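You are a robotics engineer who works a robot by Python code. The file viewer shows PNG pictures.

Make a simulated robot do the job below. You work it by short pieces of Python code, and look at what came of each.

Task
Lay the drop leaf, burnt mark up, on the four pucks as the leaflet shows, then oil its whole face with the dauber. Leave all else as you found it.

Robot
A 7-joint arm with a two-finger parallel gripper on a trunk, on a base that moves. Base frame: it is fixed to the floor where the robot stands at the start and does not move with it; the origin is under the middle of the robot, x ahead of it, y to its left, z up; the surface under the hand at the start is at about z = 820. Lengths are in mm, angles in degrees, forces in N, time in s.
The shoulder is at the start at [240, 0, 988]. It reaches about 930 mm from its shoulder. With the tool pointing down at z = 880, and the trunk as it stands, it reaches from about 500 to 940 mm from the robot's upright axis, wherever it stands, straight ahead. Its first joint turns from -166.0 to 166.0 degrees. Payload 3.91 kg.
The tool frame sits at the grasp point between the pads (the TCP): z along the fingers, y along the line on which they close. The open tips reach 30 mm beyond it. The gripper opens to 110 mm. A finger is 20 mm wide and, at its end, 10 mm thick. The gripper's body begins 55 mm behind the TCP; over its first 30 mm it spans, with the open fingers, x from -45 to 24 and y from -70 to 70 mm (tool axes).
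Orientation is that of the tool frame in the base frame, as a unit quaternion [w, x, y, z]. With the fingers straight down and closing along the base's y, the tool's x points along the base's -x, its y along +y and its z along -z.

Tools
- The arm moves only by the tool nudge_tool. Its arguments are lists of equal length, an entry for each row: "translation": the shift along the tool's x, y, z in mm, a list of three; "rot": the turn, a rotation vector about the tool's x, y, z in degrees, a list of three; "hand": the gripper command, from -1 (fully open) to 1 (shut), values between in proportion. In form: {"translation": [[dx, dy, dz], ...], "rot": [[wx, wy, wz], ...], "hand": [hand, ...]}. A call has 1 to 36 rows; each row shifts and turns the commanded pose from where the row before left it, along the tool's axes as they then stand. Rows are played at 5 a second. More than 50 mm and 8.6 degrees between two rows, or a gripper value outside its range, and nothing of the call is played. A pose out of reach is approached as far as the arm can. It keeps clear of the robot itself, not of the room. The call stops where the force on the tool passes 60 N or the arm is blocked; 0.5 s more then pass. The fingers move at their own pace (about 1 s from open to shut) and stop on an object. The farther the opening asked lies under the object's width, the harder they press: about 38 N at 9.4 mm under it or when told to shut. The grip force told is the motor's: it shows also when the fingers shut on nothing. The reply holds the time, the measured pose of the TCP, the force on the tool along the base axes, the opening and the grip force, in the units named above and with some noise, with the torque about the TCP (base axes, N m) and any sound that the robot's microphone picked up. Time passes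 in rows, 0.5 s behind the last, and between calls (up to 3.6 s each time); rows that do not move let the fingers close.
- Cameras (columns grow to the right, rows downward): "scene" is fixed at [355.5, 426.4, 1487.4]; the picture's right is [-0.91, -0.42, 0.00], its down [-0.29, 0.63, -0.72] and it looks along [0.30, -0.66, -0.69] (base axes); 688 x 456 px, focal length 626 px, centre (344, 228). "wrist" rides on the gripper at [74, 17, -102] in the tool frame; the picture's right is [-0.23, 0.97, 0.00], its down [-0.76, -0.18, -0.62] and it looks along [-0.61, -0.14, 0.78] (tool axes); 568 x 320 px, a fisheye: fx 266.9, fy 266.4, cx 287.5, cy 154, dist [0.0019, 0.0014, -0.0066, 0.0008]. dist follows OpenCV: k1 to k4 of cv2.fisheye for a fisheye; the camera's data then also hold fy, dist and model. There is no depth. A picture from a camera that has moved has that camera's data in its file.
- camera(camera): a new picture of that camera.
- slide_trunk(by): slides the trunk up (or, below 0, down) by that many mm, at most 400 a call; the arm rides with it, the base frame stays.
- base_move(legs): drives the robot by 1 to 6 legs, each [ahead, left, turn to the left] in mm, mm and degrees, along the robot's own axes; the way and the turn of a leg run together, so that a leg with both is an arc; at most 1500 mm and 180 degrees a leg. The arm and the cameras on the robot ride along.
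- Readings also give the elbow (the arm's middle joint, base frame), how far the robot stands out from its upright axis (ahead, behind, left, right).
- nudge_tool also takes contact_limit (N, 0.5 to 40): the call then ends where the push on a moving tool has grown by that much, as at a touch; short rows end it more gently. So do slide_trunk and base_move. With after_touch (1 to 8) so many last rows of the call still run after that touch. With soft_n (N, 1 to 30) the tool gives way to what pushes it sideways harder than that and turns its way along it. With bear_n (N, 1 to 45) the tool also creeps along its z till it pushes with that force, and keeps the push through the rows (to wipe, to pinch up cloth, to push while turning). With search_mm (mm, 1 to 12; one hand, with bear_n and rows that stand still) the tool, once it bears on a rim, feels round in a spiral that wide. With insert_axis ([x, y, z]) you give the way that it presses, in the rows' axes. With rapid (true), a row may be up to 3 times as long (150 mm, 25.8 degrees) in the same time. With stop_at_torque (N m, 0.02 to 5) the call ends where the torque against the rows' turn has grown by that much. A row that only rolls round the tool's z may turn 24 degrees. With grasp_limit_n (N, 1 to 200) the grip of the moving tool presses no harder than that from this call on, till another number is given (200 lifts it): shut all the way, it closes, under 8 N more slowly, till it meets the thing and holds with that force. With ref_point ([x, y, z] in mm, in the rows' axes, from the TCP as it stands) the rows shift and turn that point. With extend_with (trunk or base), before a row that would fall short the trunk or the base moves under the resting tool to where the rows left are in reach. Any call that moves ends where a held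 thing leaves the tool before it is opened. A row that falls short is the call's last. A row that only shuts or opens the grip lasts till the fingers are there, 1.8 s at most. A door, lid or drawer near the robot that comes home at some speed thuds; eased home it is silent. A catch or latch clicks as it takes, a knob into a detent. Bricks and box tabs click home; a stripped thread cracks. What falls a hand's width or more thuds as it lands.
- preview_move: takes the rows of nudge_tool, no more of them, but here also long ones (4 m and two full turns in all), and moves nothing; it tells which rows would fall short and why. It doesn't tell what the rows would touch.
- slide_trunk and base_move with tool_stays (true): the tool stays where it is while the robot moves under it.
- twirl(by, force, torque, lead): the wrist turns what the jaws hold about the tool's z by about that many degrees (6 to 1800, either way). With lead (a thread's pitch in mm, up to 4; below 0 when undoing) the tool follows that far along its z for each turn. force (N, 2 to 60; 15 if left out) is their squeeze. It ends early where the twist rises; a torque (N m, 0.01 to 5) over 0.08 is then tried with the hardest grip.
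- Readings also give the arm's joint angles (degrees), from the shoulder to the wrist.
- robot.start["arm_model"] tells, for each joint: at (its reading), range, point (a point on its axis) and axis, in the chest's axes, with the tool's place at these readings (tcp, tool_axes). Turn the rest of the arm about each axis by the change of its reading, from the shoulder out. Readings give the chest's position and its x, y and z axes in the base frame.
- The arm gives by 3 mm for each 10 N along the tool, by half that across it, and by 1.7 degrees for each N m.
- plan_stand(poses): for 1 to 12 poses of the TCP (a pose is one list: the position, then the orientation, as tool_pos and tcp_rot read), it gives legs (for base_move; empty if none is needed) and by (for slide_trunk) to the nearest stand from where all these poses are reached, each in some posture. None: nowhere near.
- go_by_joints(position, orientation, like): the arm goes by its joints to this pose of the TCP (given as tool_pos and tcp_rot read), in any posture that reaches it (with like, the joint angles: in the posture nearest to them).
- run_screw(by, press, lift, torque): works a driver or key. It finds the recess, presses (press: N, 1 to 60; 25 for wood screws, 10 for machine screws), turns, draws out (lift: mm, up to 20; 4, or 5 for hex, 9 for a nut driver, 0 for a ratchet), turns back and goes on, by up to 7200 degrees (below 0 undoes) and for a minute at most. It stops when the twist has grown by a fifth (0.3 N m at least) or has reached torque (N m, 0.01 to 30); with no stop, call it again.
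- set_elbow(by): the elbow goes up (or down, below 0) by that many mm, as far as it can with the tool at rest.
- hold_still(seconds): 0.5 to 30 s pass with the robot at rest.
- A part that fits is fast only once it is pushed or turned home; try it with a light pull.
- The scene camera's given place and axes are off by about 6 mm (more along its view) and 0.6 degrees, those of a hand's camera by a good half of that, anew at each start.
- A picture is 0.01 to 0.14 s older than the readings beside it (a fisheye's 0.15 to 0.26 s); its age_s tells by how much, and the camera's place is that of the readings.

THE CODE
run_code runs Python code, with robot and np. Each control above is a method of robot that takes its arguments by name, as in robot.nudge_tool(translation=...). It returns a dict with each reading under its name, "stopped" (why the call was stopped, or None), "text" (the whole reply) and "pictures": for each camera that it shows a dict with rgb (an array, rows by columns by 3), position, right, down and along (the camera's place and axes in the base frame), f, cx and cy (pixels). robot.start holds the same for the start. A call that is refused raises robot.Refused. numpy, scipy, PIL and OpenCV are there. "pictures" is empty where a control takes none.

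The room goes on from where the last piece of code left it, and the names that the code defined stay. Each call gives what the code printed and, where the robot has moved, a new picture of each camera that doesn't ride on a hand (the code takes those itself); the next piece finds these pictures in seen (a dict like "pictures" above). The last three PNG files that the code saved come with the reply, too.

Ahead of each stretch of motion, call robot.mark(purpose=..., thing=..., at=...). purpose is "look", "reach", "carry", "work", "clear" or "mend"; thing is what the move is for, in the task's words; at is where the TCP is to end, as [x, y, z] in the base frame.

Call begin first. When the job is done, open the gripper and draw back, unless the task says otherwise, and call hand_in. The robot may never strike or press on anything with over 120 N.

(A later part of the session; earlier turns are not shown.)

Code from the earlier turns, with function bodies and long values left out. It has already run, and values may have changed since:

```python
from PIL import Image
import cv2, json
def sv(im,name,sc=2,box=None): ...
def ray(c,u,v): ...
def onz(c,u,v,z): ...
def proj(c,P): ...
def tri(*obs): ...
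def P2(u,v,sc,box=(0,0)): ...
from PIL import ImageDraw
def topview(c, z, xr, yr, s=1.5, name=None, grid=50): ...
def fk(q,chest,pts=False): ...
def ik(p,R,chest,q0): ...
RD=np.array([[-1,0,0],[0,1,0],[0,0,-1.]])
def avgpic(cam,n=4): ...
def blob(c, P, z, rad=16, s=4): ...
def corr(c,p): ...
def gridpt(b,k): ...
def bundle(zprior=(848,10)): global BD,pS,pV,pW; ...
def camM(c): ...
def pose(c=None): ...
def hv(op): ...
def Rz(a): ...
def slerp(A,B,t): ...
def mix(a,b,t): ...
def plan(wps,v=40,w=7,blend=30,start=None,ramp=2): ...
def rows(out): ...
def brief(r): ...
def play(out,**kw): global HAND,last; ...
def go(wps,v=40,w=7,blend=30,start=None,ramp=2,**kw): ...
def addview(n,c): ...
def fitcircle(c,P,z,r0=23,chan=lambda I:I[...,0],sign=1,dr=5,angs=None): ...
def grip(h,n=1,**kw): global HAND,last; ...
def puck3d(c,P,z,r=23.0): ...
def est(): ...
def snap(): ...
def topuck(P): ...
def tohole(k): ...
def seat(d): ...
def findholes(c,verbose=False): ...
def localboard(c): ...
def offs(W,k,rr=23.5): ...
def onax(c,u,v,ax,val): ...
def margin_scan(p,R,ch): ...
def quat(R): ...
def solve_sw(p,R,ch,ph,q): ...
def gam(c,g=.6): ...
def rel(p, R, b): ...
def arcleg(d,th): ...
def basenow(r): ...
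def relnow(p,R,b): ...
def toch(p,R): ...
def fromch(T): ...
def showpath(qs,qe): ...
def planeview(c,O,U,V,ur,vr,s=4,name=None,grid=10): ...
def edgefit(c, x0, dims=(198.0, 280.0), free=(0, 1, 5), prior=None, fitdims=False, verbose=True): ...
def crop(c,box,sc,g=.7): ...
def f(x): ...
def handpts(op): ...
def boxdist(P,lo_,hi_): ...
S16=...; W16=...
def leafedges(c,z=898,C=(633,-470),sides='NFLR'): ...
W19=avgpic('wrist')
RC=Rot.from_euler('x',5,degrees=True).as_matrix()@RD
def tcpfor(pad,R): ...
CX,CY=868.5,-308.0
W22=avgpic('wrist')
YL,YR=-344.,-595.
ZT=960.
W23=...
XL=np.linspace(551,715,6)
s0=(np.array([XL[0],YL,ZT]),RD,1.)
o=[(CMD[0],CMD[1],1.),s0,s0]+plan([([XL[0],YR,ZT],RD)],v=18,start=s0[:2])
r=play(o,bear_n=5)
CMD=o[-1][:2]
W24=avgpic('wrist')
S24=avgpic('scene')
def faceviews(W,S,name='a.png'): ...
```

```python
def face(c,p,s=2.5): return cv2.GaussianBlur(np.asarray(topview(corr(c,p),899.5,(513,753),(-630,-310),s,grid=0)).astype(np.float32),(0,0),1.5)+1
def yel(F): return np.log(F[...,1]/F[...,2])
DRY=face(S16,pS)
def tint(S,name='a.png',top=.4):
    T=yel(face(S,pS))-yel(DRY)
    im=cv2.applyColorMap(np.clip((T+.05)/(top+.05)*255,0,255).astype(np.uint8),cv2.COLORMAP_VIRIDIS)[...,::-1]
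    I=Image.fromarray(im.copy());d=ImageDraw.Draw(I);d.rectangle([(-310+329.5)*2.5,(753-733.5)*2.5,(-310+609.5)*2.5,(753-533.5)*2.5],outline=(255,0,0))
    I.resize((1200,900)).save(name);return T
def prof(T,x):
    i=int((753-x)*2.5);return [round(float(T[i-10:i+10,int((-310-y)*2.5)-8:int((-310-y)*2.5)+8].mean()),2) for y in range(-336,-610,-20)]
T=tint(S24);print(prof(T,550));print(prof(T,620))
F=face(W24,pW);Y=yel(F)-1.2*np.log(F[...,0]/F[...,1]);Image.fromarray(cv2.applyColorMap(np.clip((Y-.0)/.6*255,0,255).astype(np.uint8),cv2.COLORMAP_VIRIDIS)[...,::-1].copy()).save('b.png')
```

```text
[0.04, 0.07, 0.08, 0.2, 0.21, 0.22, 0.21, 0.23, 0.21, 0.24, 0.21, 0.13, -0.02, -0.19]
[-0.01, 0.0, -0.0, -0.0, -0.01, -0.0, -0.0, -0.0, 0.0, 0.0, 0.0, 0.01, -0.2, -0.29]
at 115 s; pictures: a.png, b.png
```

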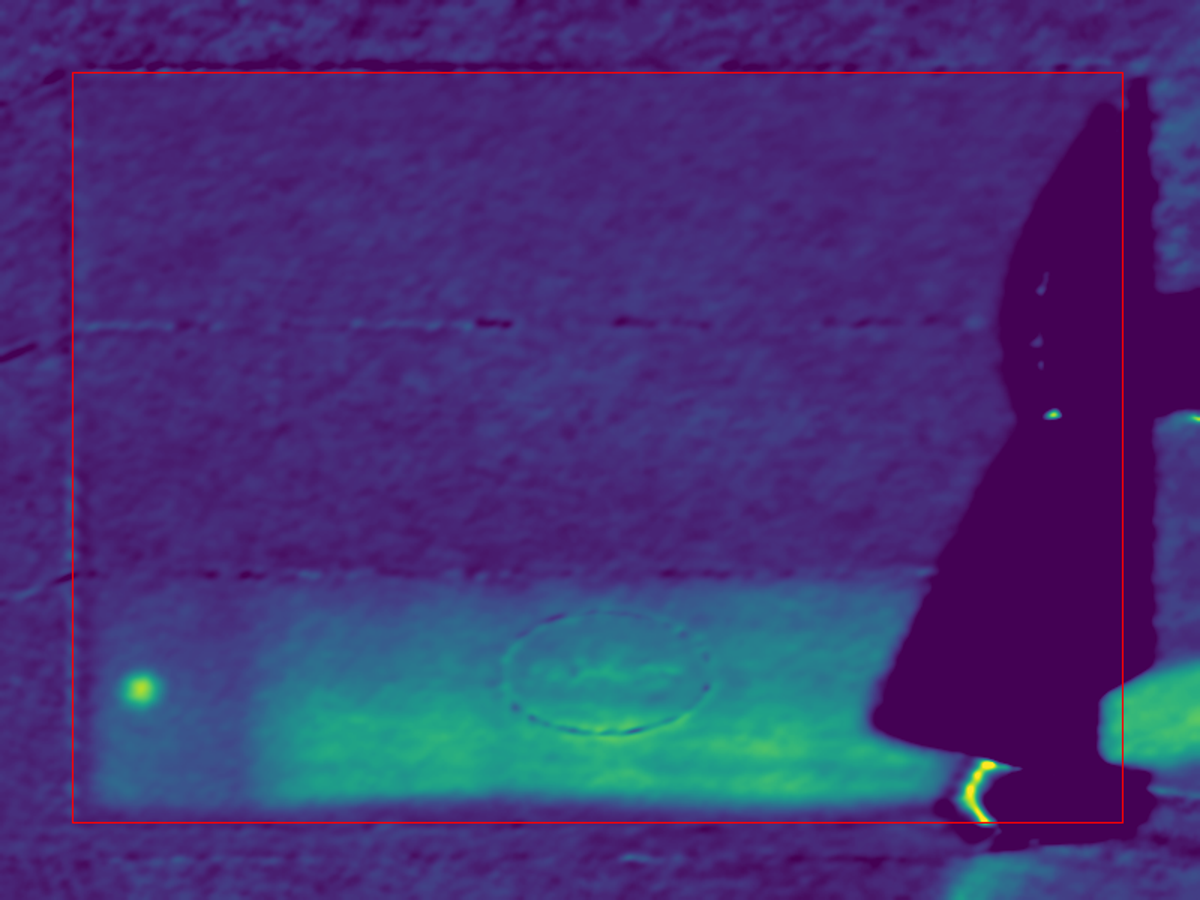

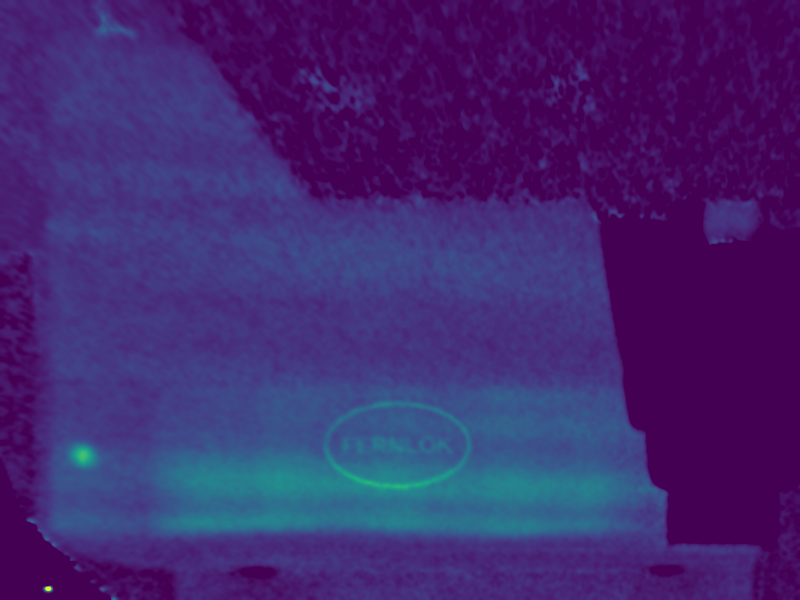

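```python
def wipe(pts,v=18,f=5,lead=0):
    global CMD
    o=[(CMD[0],CMD[1],1.)]*(1+lead)
    for q in pts: o+=plan([([q[0],q[1],CMD[0][2]],RD)],v=v,start=o[-1][:2],ramp=1)[1:]
    robot.mark(purpose='work',thing='drop leaf',at=[float(pts[-1][0]),float(pts[-1][1]),ZT])
    assert len(o)<=37,len(o)
    r=play(o,bear_n=f);CMD=o[-1][:2];return r
r=wipe([(XL[1],YR),(XL[1],YL),(XL[0],YL),(XL[0],-385),(XL[2],YL)])
W25=avgpic('wrist',2)
if r['stopped'] is None:
    r=wipe([(XL[2],YR)])
W26=avgpic('wrist');S26=avgpic('scene');T=tint(S26,'a.png',.6);faceviews(W26,S26,'b.png')
for x in (542,552,568,584,600,617,633): print(x,prof(T,x))
sv(W25,'w.png',2)
```

```text
31 rows
stopped: None {'time_s': 121.6, 'tool_pos': [615.4, -346.4, 960.4], 'tcp_rot': [0.0, 0.002, 1.0, 0.0], 'force': [-2.8, -1.4, 5.0], 'ft_torque': [-0.07, 0.03, 0.01], 'opening': 23.1, 'finger_force': 37.7, 'joint angles': [-24.8, 102.7, 66.6, 125.1, -114.3, -101.0, -63.6], 'elbow': [433.9, -46.3, 1082.9], "joints allow a turn about the tool's z of": [240.0, -120.0], 'trunk travel left (down, up)': [-503.0, 179.0], 'chest position': [187.5, -416.7, 988.7], 'stops so far': 1}
  at [ 615.6 -346.5  959.7] err [-1.  -2.5 -0.3] [-0.06, -0.08, -0.33]
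15 rows
stopped: None {'time_s': 125.1, 'tool_pos': [616.2, -595.5, 958.9], 'tcp_rot': [0.0, 0.001, 1.0, 0.003], 'force': [-0.8, 4.1, 5.8], 'ft_torque': [0.07, -0.02, 0.03], 'opening': 23.1, 'finger_force': 38.3, 'joint angles': [15.9, 111.5, 77.1, 111.2, -114.7, -93.7, -88.8], 'elbow': [578.3, -236.4, 1130.1], "joints allow a turn about the tool's z of": [260.0, -90.0], 'trunk travel left (down, up)': [-503.0, 179.0], 'chest position': [187.6, -416.4, 988.6], 'stops so far': 1}
  at [ 617.4 -595.9  959.6] err [ 0.8 -0.9 -0.4] [0.28, -0.18, -0.21]
542 [0.1, 0.17, 0.13, 0.17, 0.16, 0.15, 0.14, 0.19, 0.14, -0.21, -0.28, -0.33, -0.32, -0.31]
552 [0.09, 0.19, 0.13, 0.21, 0.21, 0.23, 0.21, 0.25, 0.16, -0.19, -0.25, -0.29, -0.29, -0.23]
568 [0.07, 0.15, 0.11, 0.15, 0.16, 0.17, 0.16, -0.04, -0.29, -0.25, -0.24, -0.24, -0.24, -0.21]
584 [0.08, 0.16, 0.12, 0.16, 0.16, 0.2, 0.19, 0.13, -0.29, -0.29, -0.29, -0.28, -0.29, -0.3]
600 [0.09, 0.19, 0.13, 0.18, 0.19, 0.21, 0.2, 0.22, -0.29, -0.29, -0.29, -0.28, -0.27, -0.28]
617 [0.1, 0.22, 0.15, 0.22, 0.2, 0.22, 0.19, 0.22, -0.22, -0.26, -0.26, -0.28, -0.28, -0.28]
633 [0.05, 0.11, 0.08, 0.12, 0.12, 0.13, 0.13, 0.15, -0.07, -0.31, -0.31, -0.32, -0.33, -0.33]
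at 125 s; pictures: scene, a.png, b.png, w.png
```

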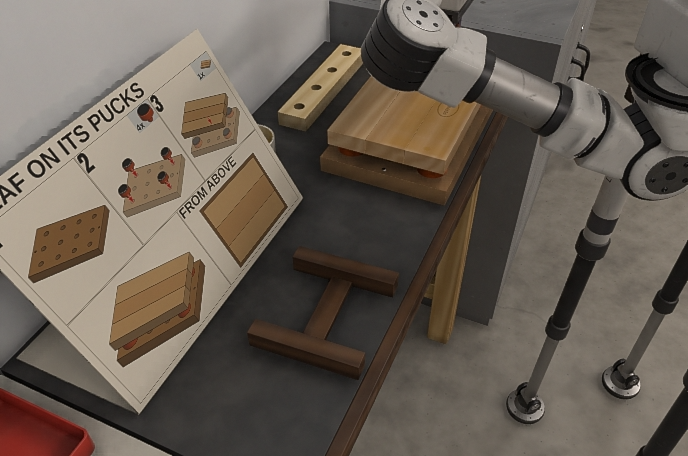

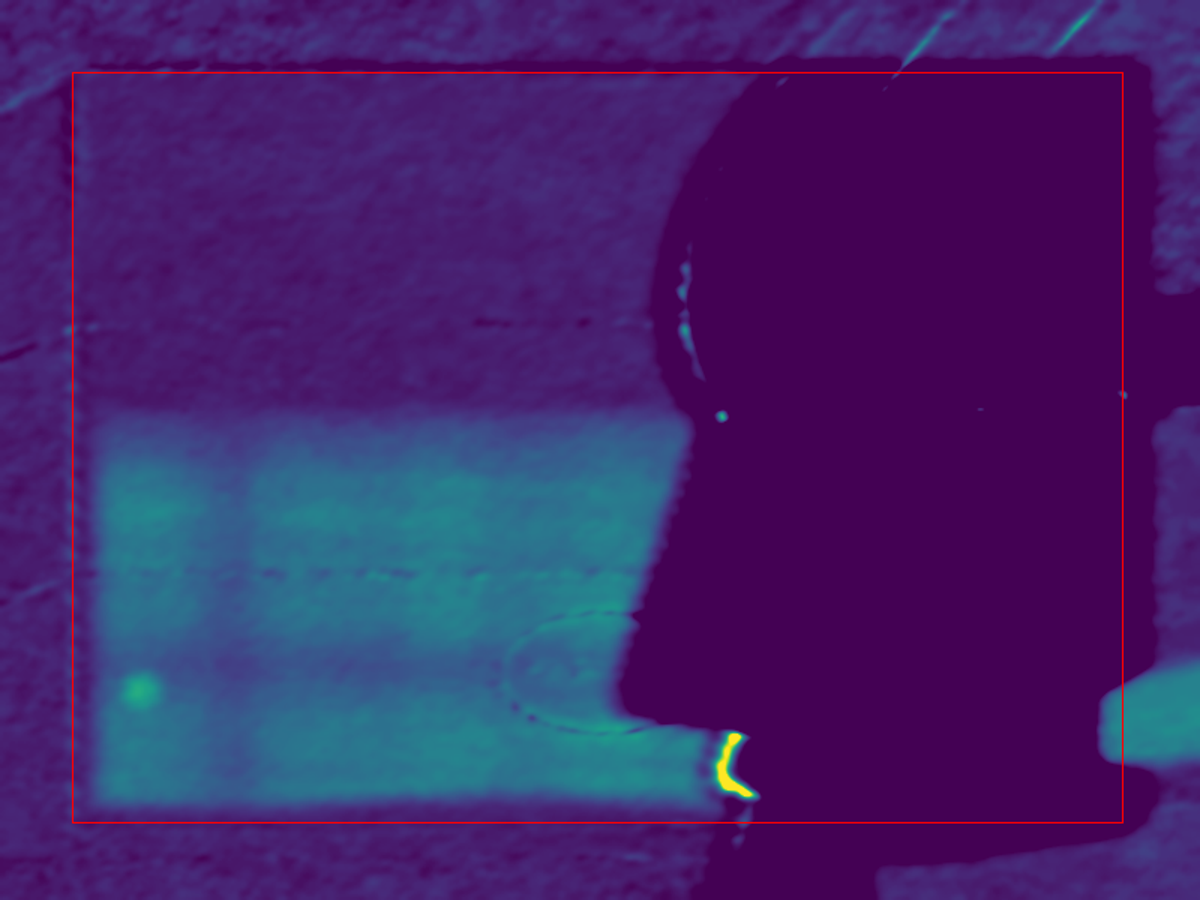

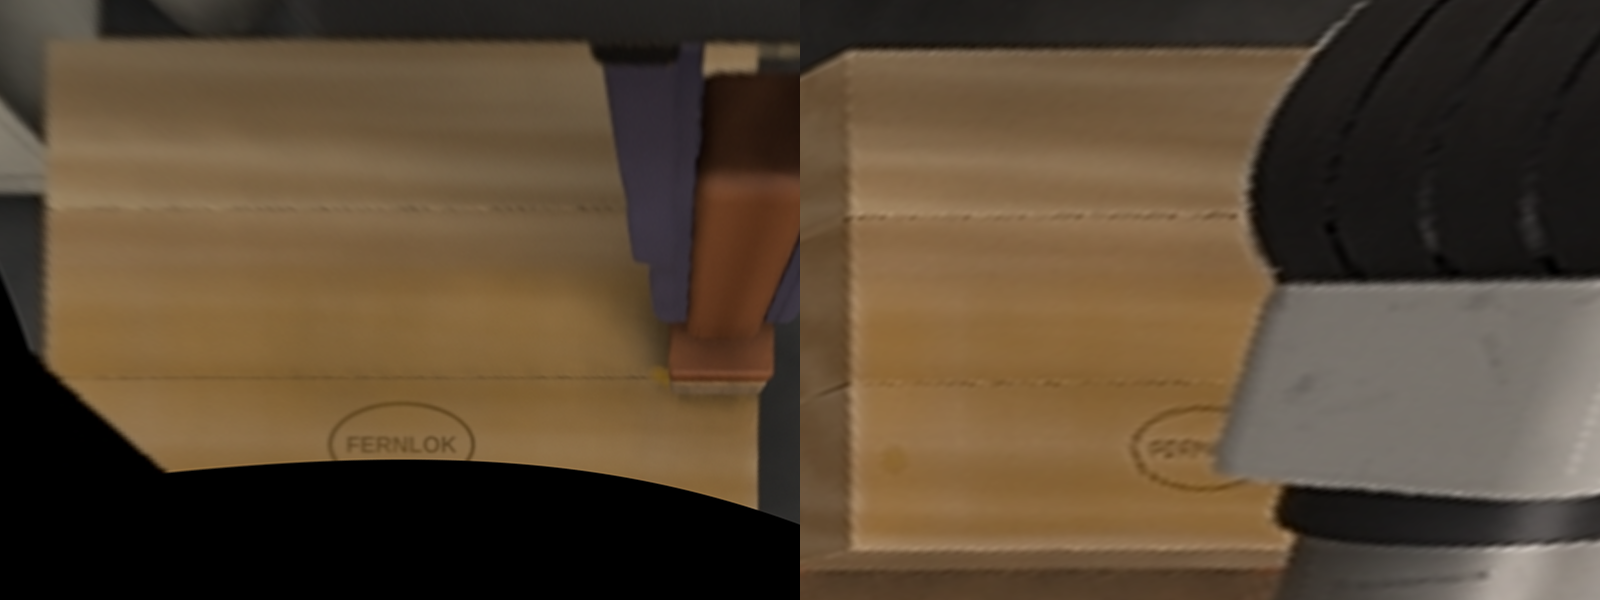

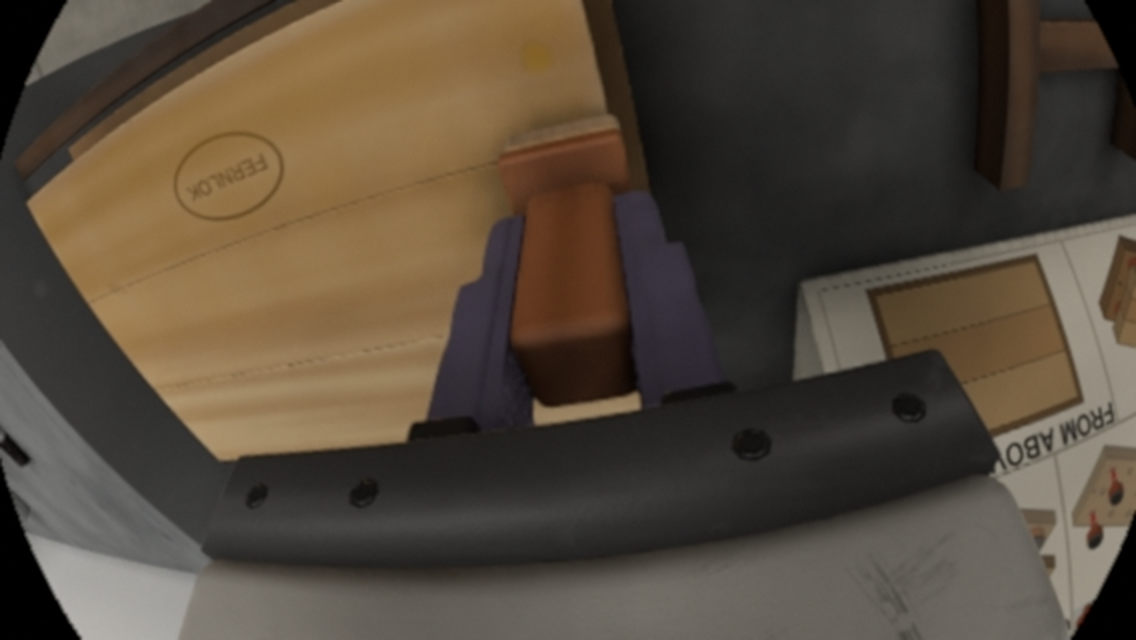

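```python
def cmap(Y,a,b): return Image.fromarray(cv2.applyColorMap(np.clip((Y-a)/(b-a)*255,0,255).astype(np.uint8),cv2.COLORMAP_VIRIDIS)[...,::-1].copy())
def wy(W,p=None):
    F=face(W,pW if p is None else p);return yel(F)-1.2*np.log(F[...,0]/F[...,1])
I=Image.new('RGB',(1600,1200))
for i,(W,p_) in enumerate(((W25,pW),(W26,pW),(S26,pS),(W16,pW))): I.paste(cmap(wy(W,p_),0,.45),((i%2)*800,(i//2)*600))
I.save('a.png');sv(gam(W26,.8),'w.png',2.5)
I=Image.new('RGB',(1500,400))
for i,W in enumerate((W19,W23,W24,W25,W26)): I.paste(crop(W,(245,45,320,145),4,1),(i*300,0))
I.save('b.png')
```

```text
at 125 s; pictures: a.png, w.png, b.png
```

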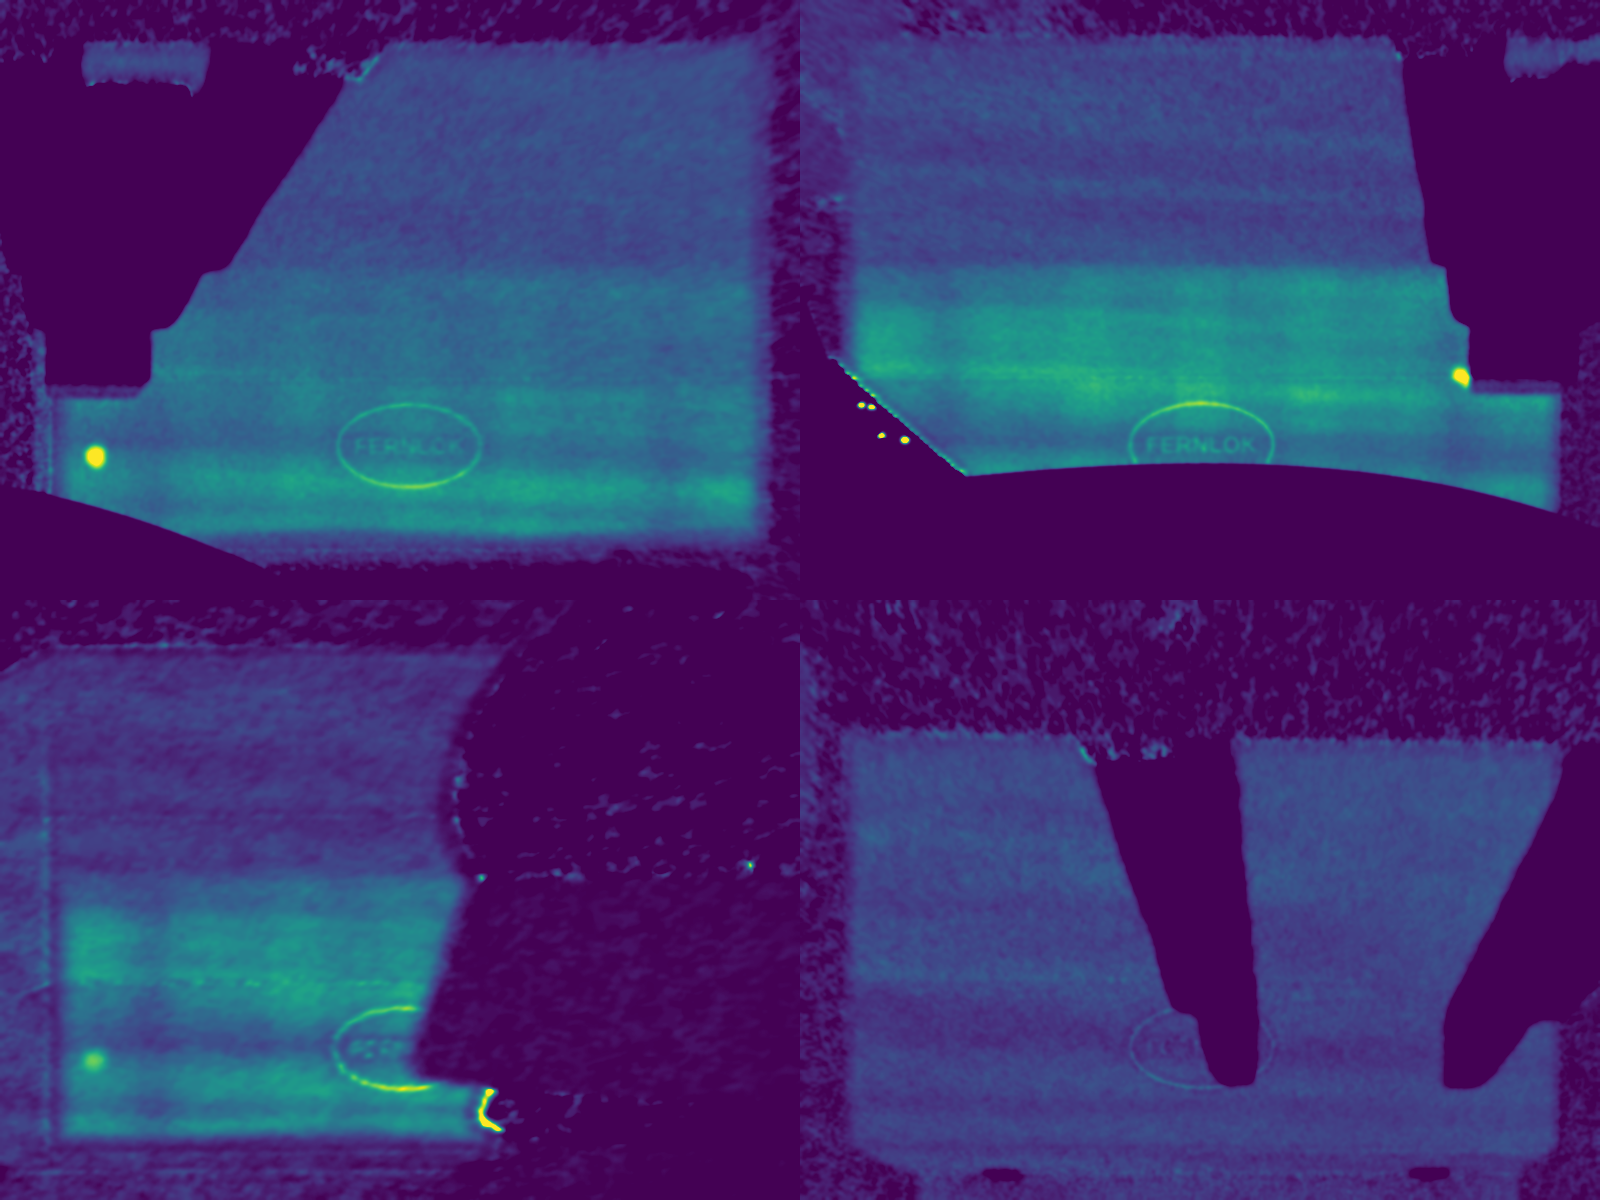

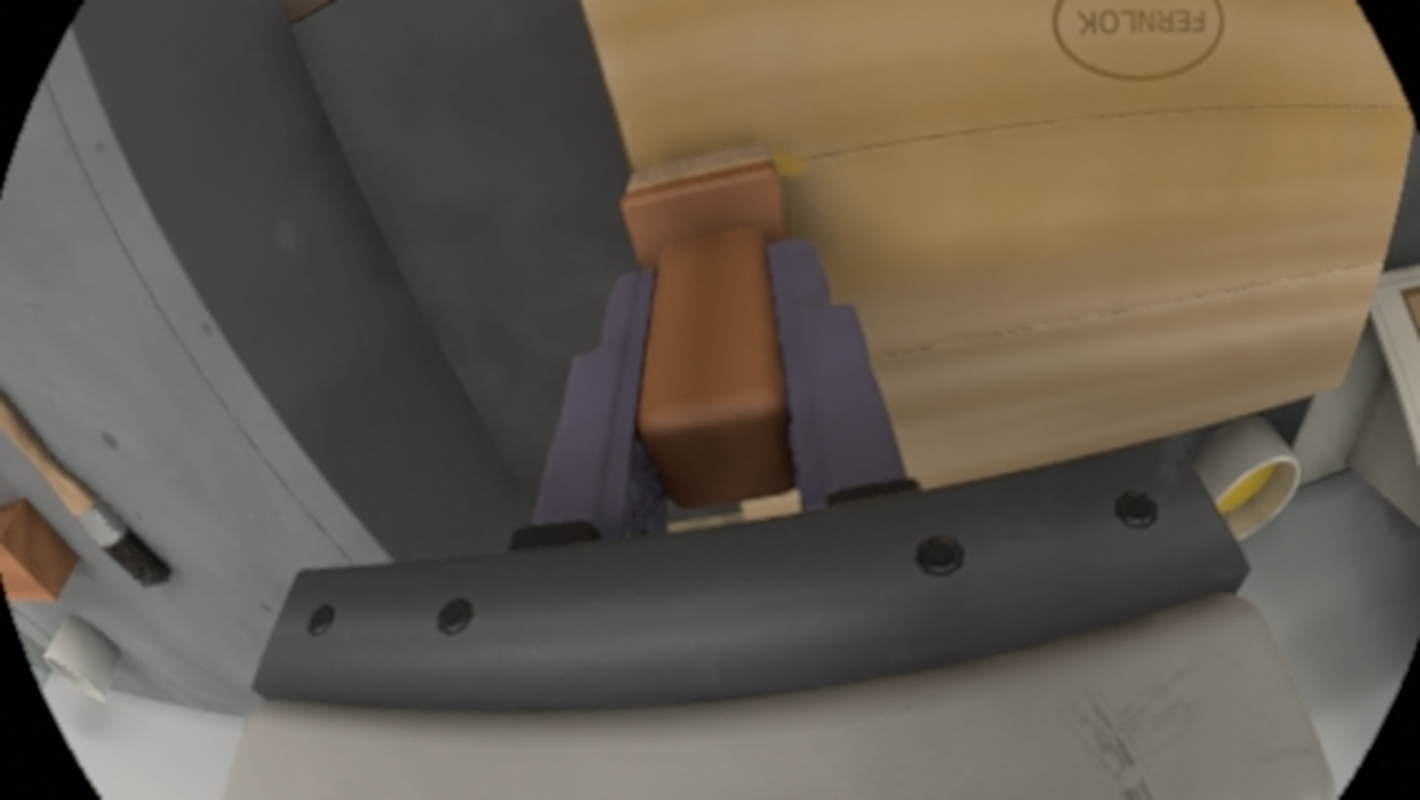

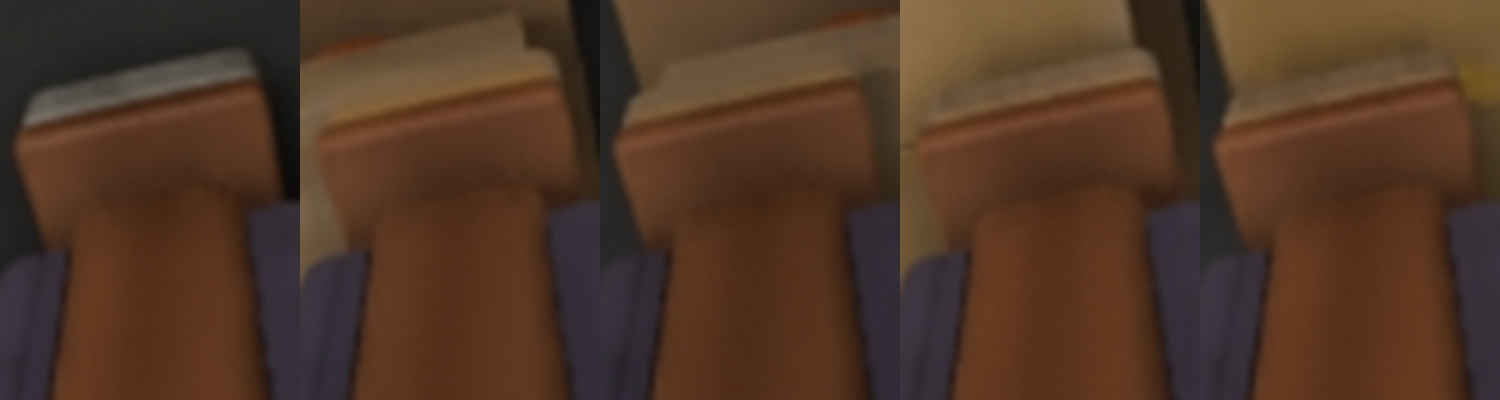

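```python
YL,YR=-339.,-600.
r=wipe([(XL[3],YR),(XL[3],YL),(XL[4],YL)])
W27=avgpic('wrist',3)
if r['stopped'] is None:
    r=wipe([(XL[4],YR),(XL[5]+1,YR)])
W28=avgpic('wrist');S28=avgpic('scene')
I=Image.new('RGB',(1600,1200))
for i,(W,p_) in enumerate(((W27,pW),(W28,pW),(S28,pS))): I.paste(cmap(wy(W,p_),0,.45),((i%2)*800,(i//2)*600))
T=tint(S28,'t.png');I.paste(cmap(T,-.05,.4),(800,600));I.save('a.png');sv(gam(W28,.8),'w.png',2.5)
I=Image.new('RGB',(1500,400))
for i,W in enumerate((W19,W23,W26,W27,W28)): I.paste(crop(W,(245,45,320,145),4,1),(i*300,0))
I.save('b.png')
```

```text
22 rows
stopped: None {'time_s': 129.9, 'tool_pos': [681.0, -340.7, 960.3], 'tcp_rot': [-0.001, 0.001, 1.0, -0.001], 'force': [-2.8, 0.0, 5.3], 'ft_torque': [-0.02, 0.01, -0.01], 'opening': 23.1, 'finger_force': 38.4, 'joint angles': [-18.0, 100.3, 69.4, 113.4, -108.2, -104.4, -57.9], 'elbow': [468.4, -67.5, 1065.7], "joints allow a turn about the tool's z of": [230.0, -120.0], 'trunk travel left (down, up)': [-503.0, 179.0], 'chest position': [187.5, -416.5, 988.6], 'stops so far': 1}
  at [ 682.7 -339.9  959.6] err [ 0.5 -0.9 -0.4] [-0.01, -0.02, -0.29]
19 rows
stopped: None {'time_s': 134.1, 'tool_pos': [714.2, -601.2, 959.8], 'tcp_rot': [-0.001, 0.001, 1.0, -0.001], 'force': [-2.2, -0.4, 4.7], 'ft_torque': [0.0, 0.02, 0.04], 'opening': 23.1, 'finger_force': 38.7, 'joint angles': [21.9, 104.8, 77.9, 93.2, -105.8, -100.9, -76.4], 'elbow': [601.0, -266.8, 1088.3], "joints allow a turn about the tool's z of": [250.0, -100.0], 'trunk travel left (down, up)': [-503.0, 179.0], 'chest position': [187.6, -416.5, 988.6], 'stops so far': 1}
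  at [ 713.9 -600.6  958.9] err [-2.1 -0.6 -1.1] [-0.0, -0.06, -0.32]
at 134 s; pictures: scene, a.png, w.png, b.png
```

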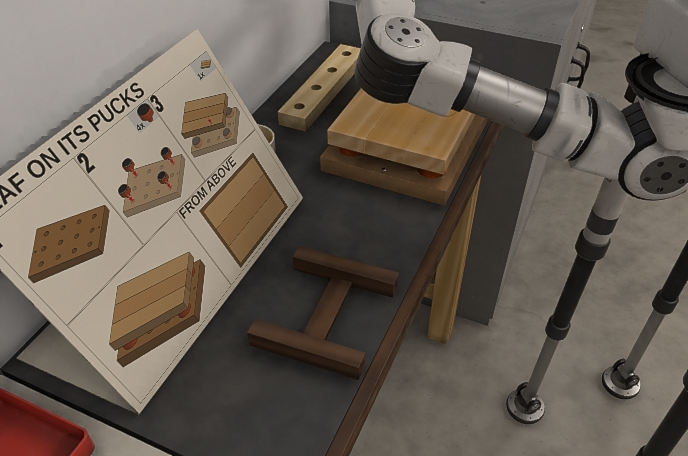

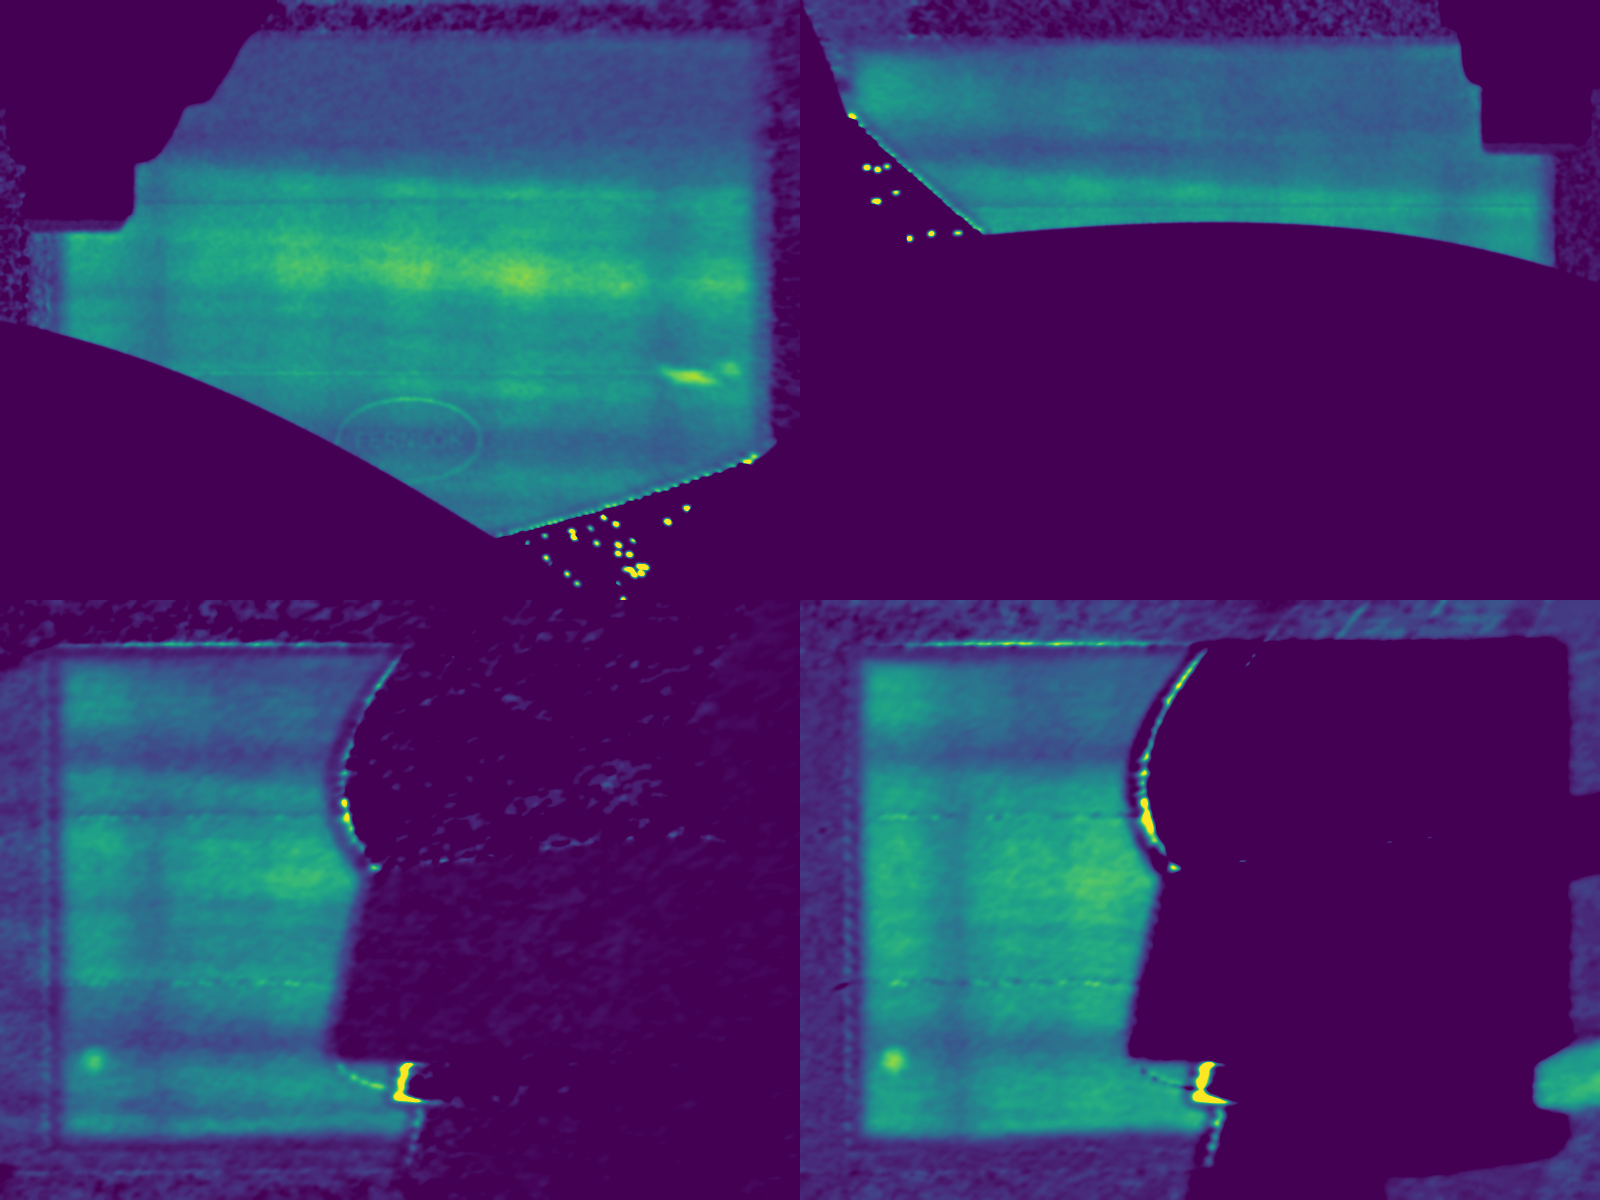

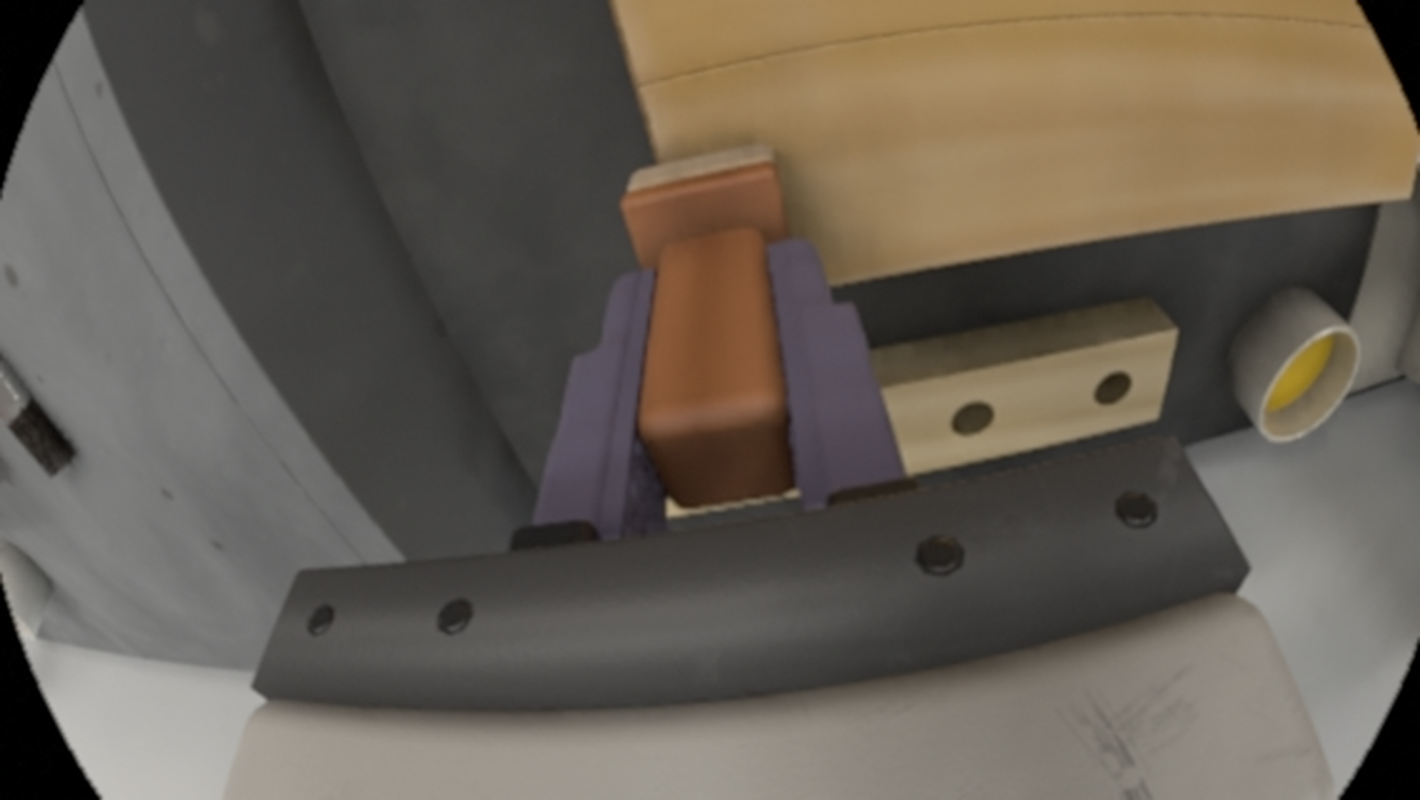

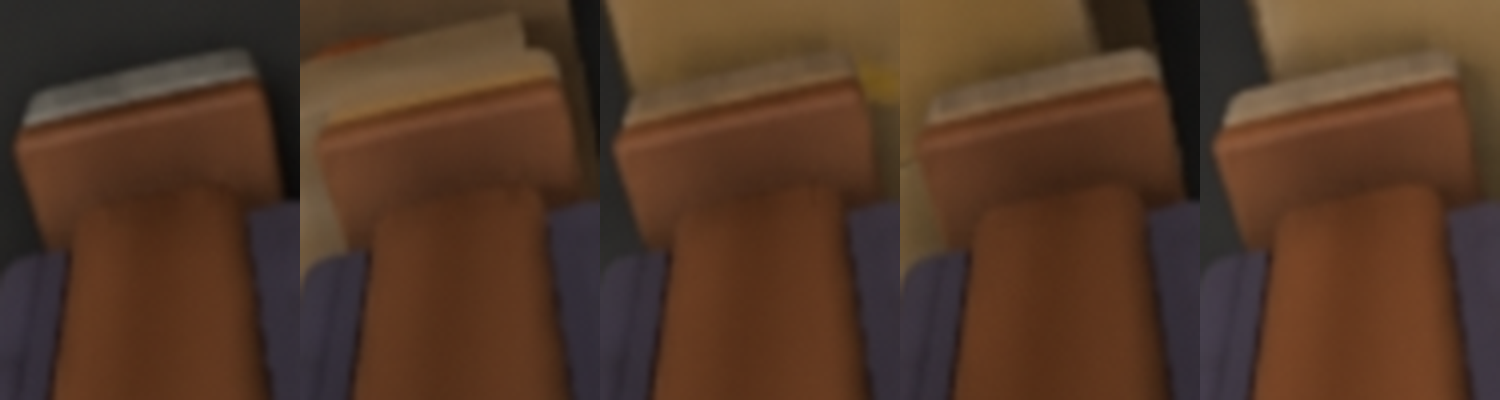

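```python
r=wipe([(XL[5]+1,YL)],v=15)
W29=avgpic('wrist');S29=avgpic('scene')
I=Image.new('RGB',(1600,1200))
for i,(W,p_) in enumerate(((W27,pW),(W29,pW),(S29,pS))): I.paste(cmap(wy(W,p_),0,.45),((i%2)*800,(i//2)*600))
T=tint(S29,'t.png');I.paste(cmap(T,-.05,.4),(800,600));I.save('a.png');sv(gam(W29,.8),'w.png',2.5)
I=Image.new('RGB',(1500,400))
for i,W in enumerate((W19,W23,W27,W28,W29)): I.paste(crop(W,(245,45,320,145),4,1),(i*300,0))
I.save('b.png')
for x in (552,610,655,715): print(x,prof(T,x))
```

```text
19 rows
stopped: None {'time_s': 138.3, 'tool_pos': [717.1, -340.5, 959.2], 'tcp_rot': [0.001, 0.002, 1.0, -0.001], 'force': [-1.1, -2.6, 5.0], 'ft_torque': [-0.03, 0.0, 0.02], 'opening': 23.1, 'finger_force': 38.2, 'joint angles': [-13.2, 97.1, 68.8, 106.7, -103.5, -107.8, -55.3], 'elbow': [494.5, -79.5, 1045.4], "joints allow a turn about the tool's z of": [220.0, -120.0], 'trunk travel left (down, up)': [-503.0, 179.0], 'chest position': [187.6, -416.6, 988.6], 'stops so far': 1}
  at [ 717.6 -341.   958.7] err [ 1.6 -2.  -1.3] [-0.17, -0.18, -0.25]
552 [-0.28, -0.26, 0.12, 0.2, 0.21, 0.22, 0.2, 0.22, 0.2, 0.23, 0.2, 0.19, 0.14, 0.28]
610 [-0.34, -0.32, -0.31, -0.3, -0.31, 0.13, 0.19, 0.21, 0.19, 0.2, 0.18, 0.18, 0.12, 0.18]
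655 [-0.34, -0.36, -0.35, -0.34, -0.35, -0.34, -0.33, -0.31, 0.2, 0.22, 0.2, 0.2, 0.14, 0.2]
715 [-0.05, -0.26, -0.29, -0.29, -0.29, -0.29, -0.28, -0.22, -0.26, -0.25, -0.24, -0.18, 0.13, 0.19]
at 138 s; pictures: scene, a.png, w.png, b.png
```

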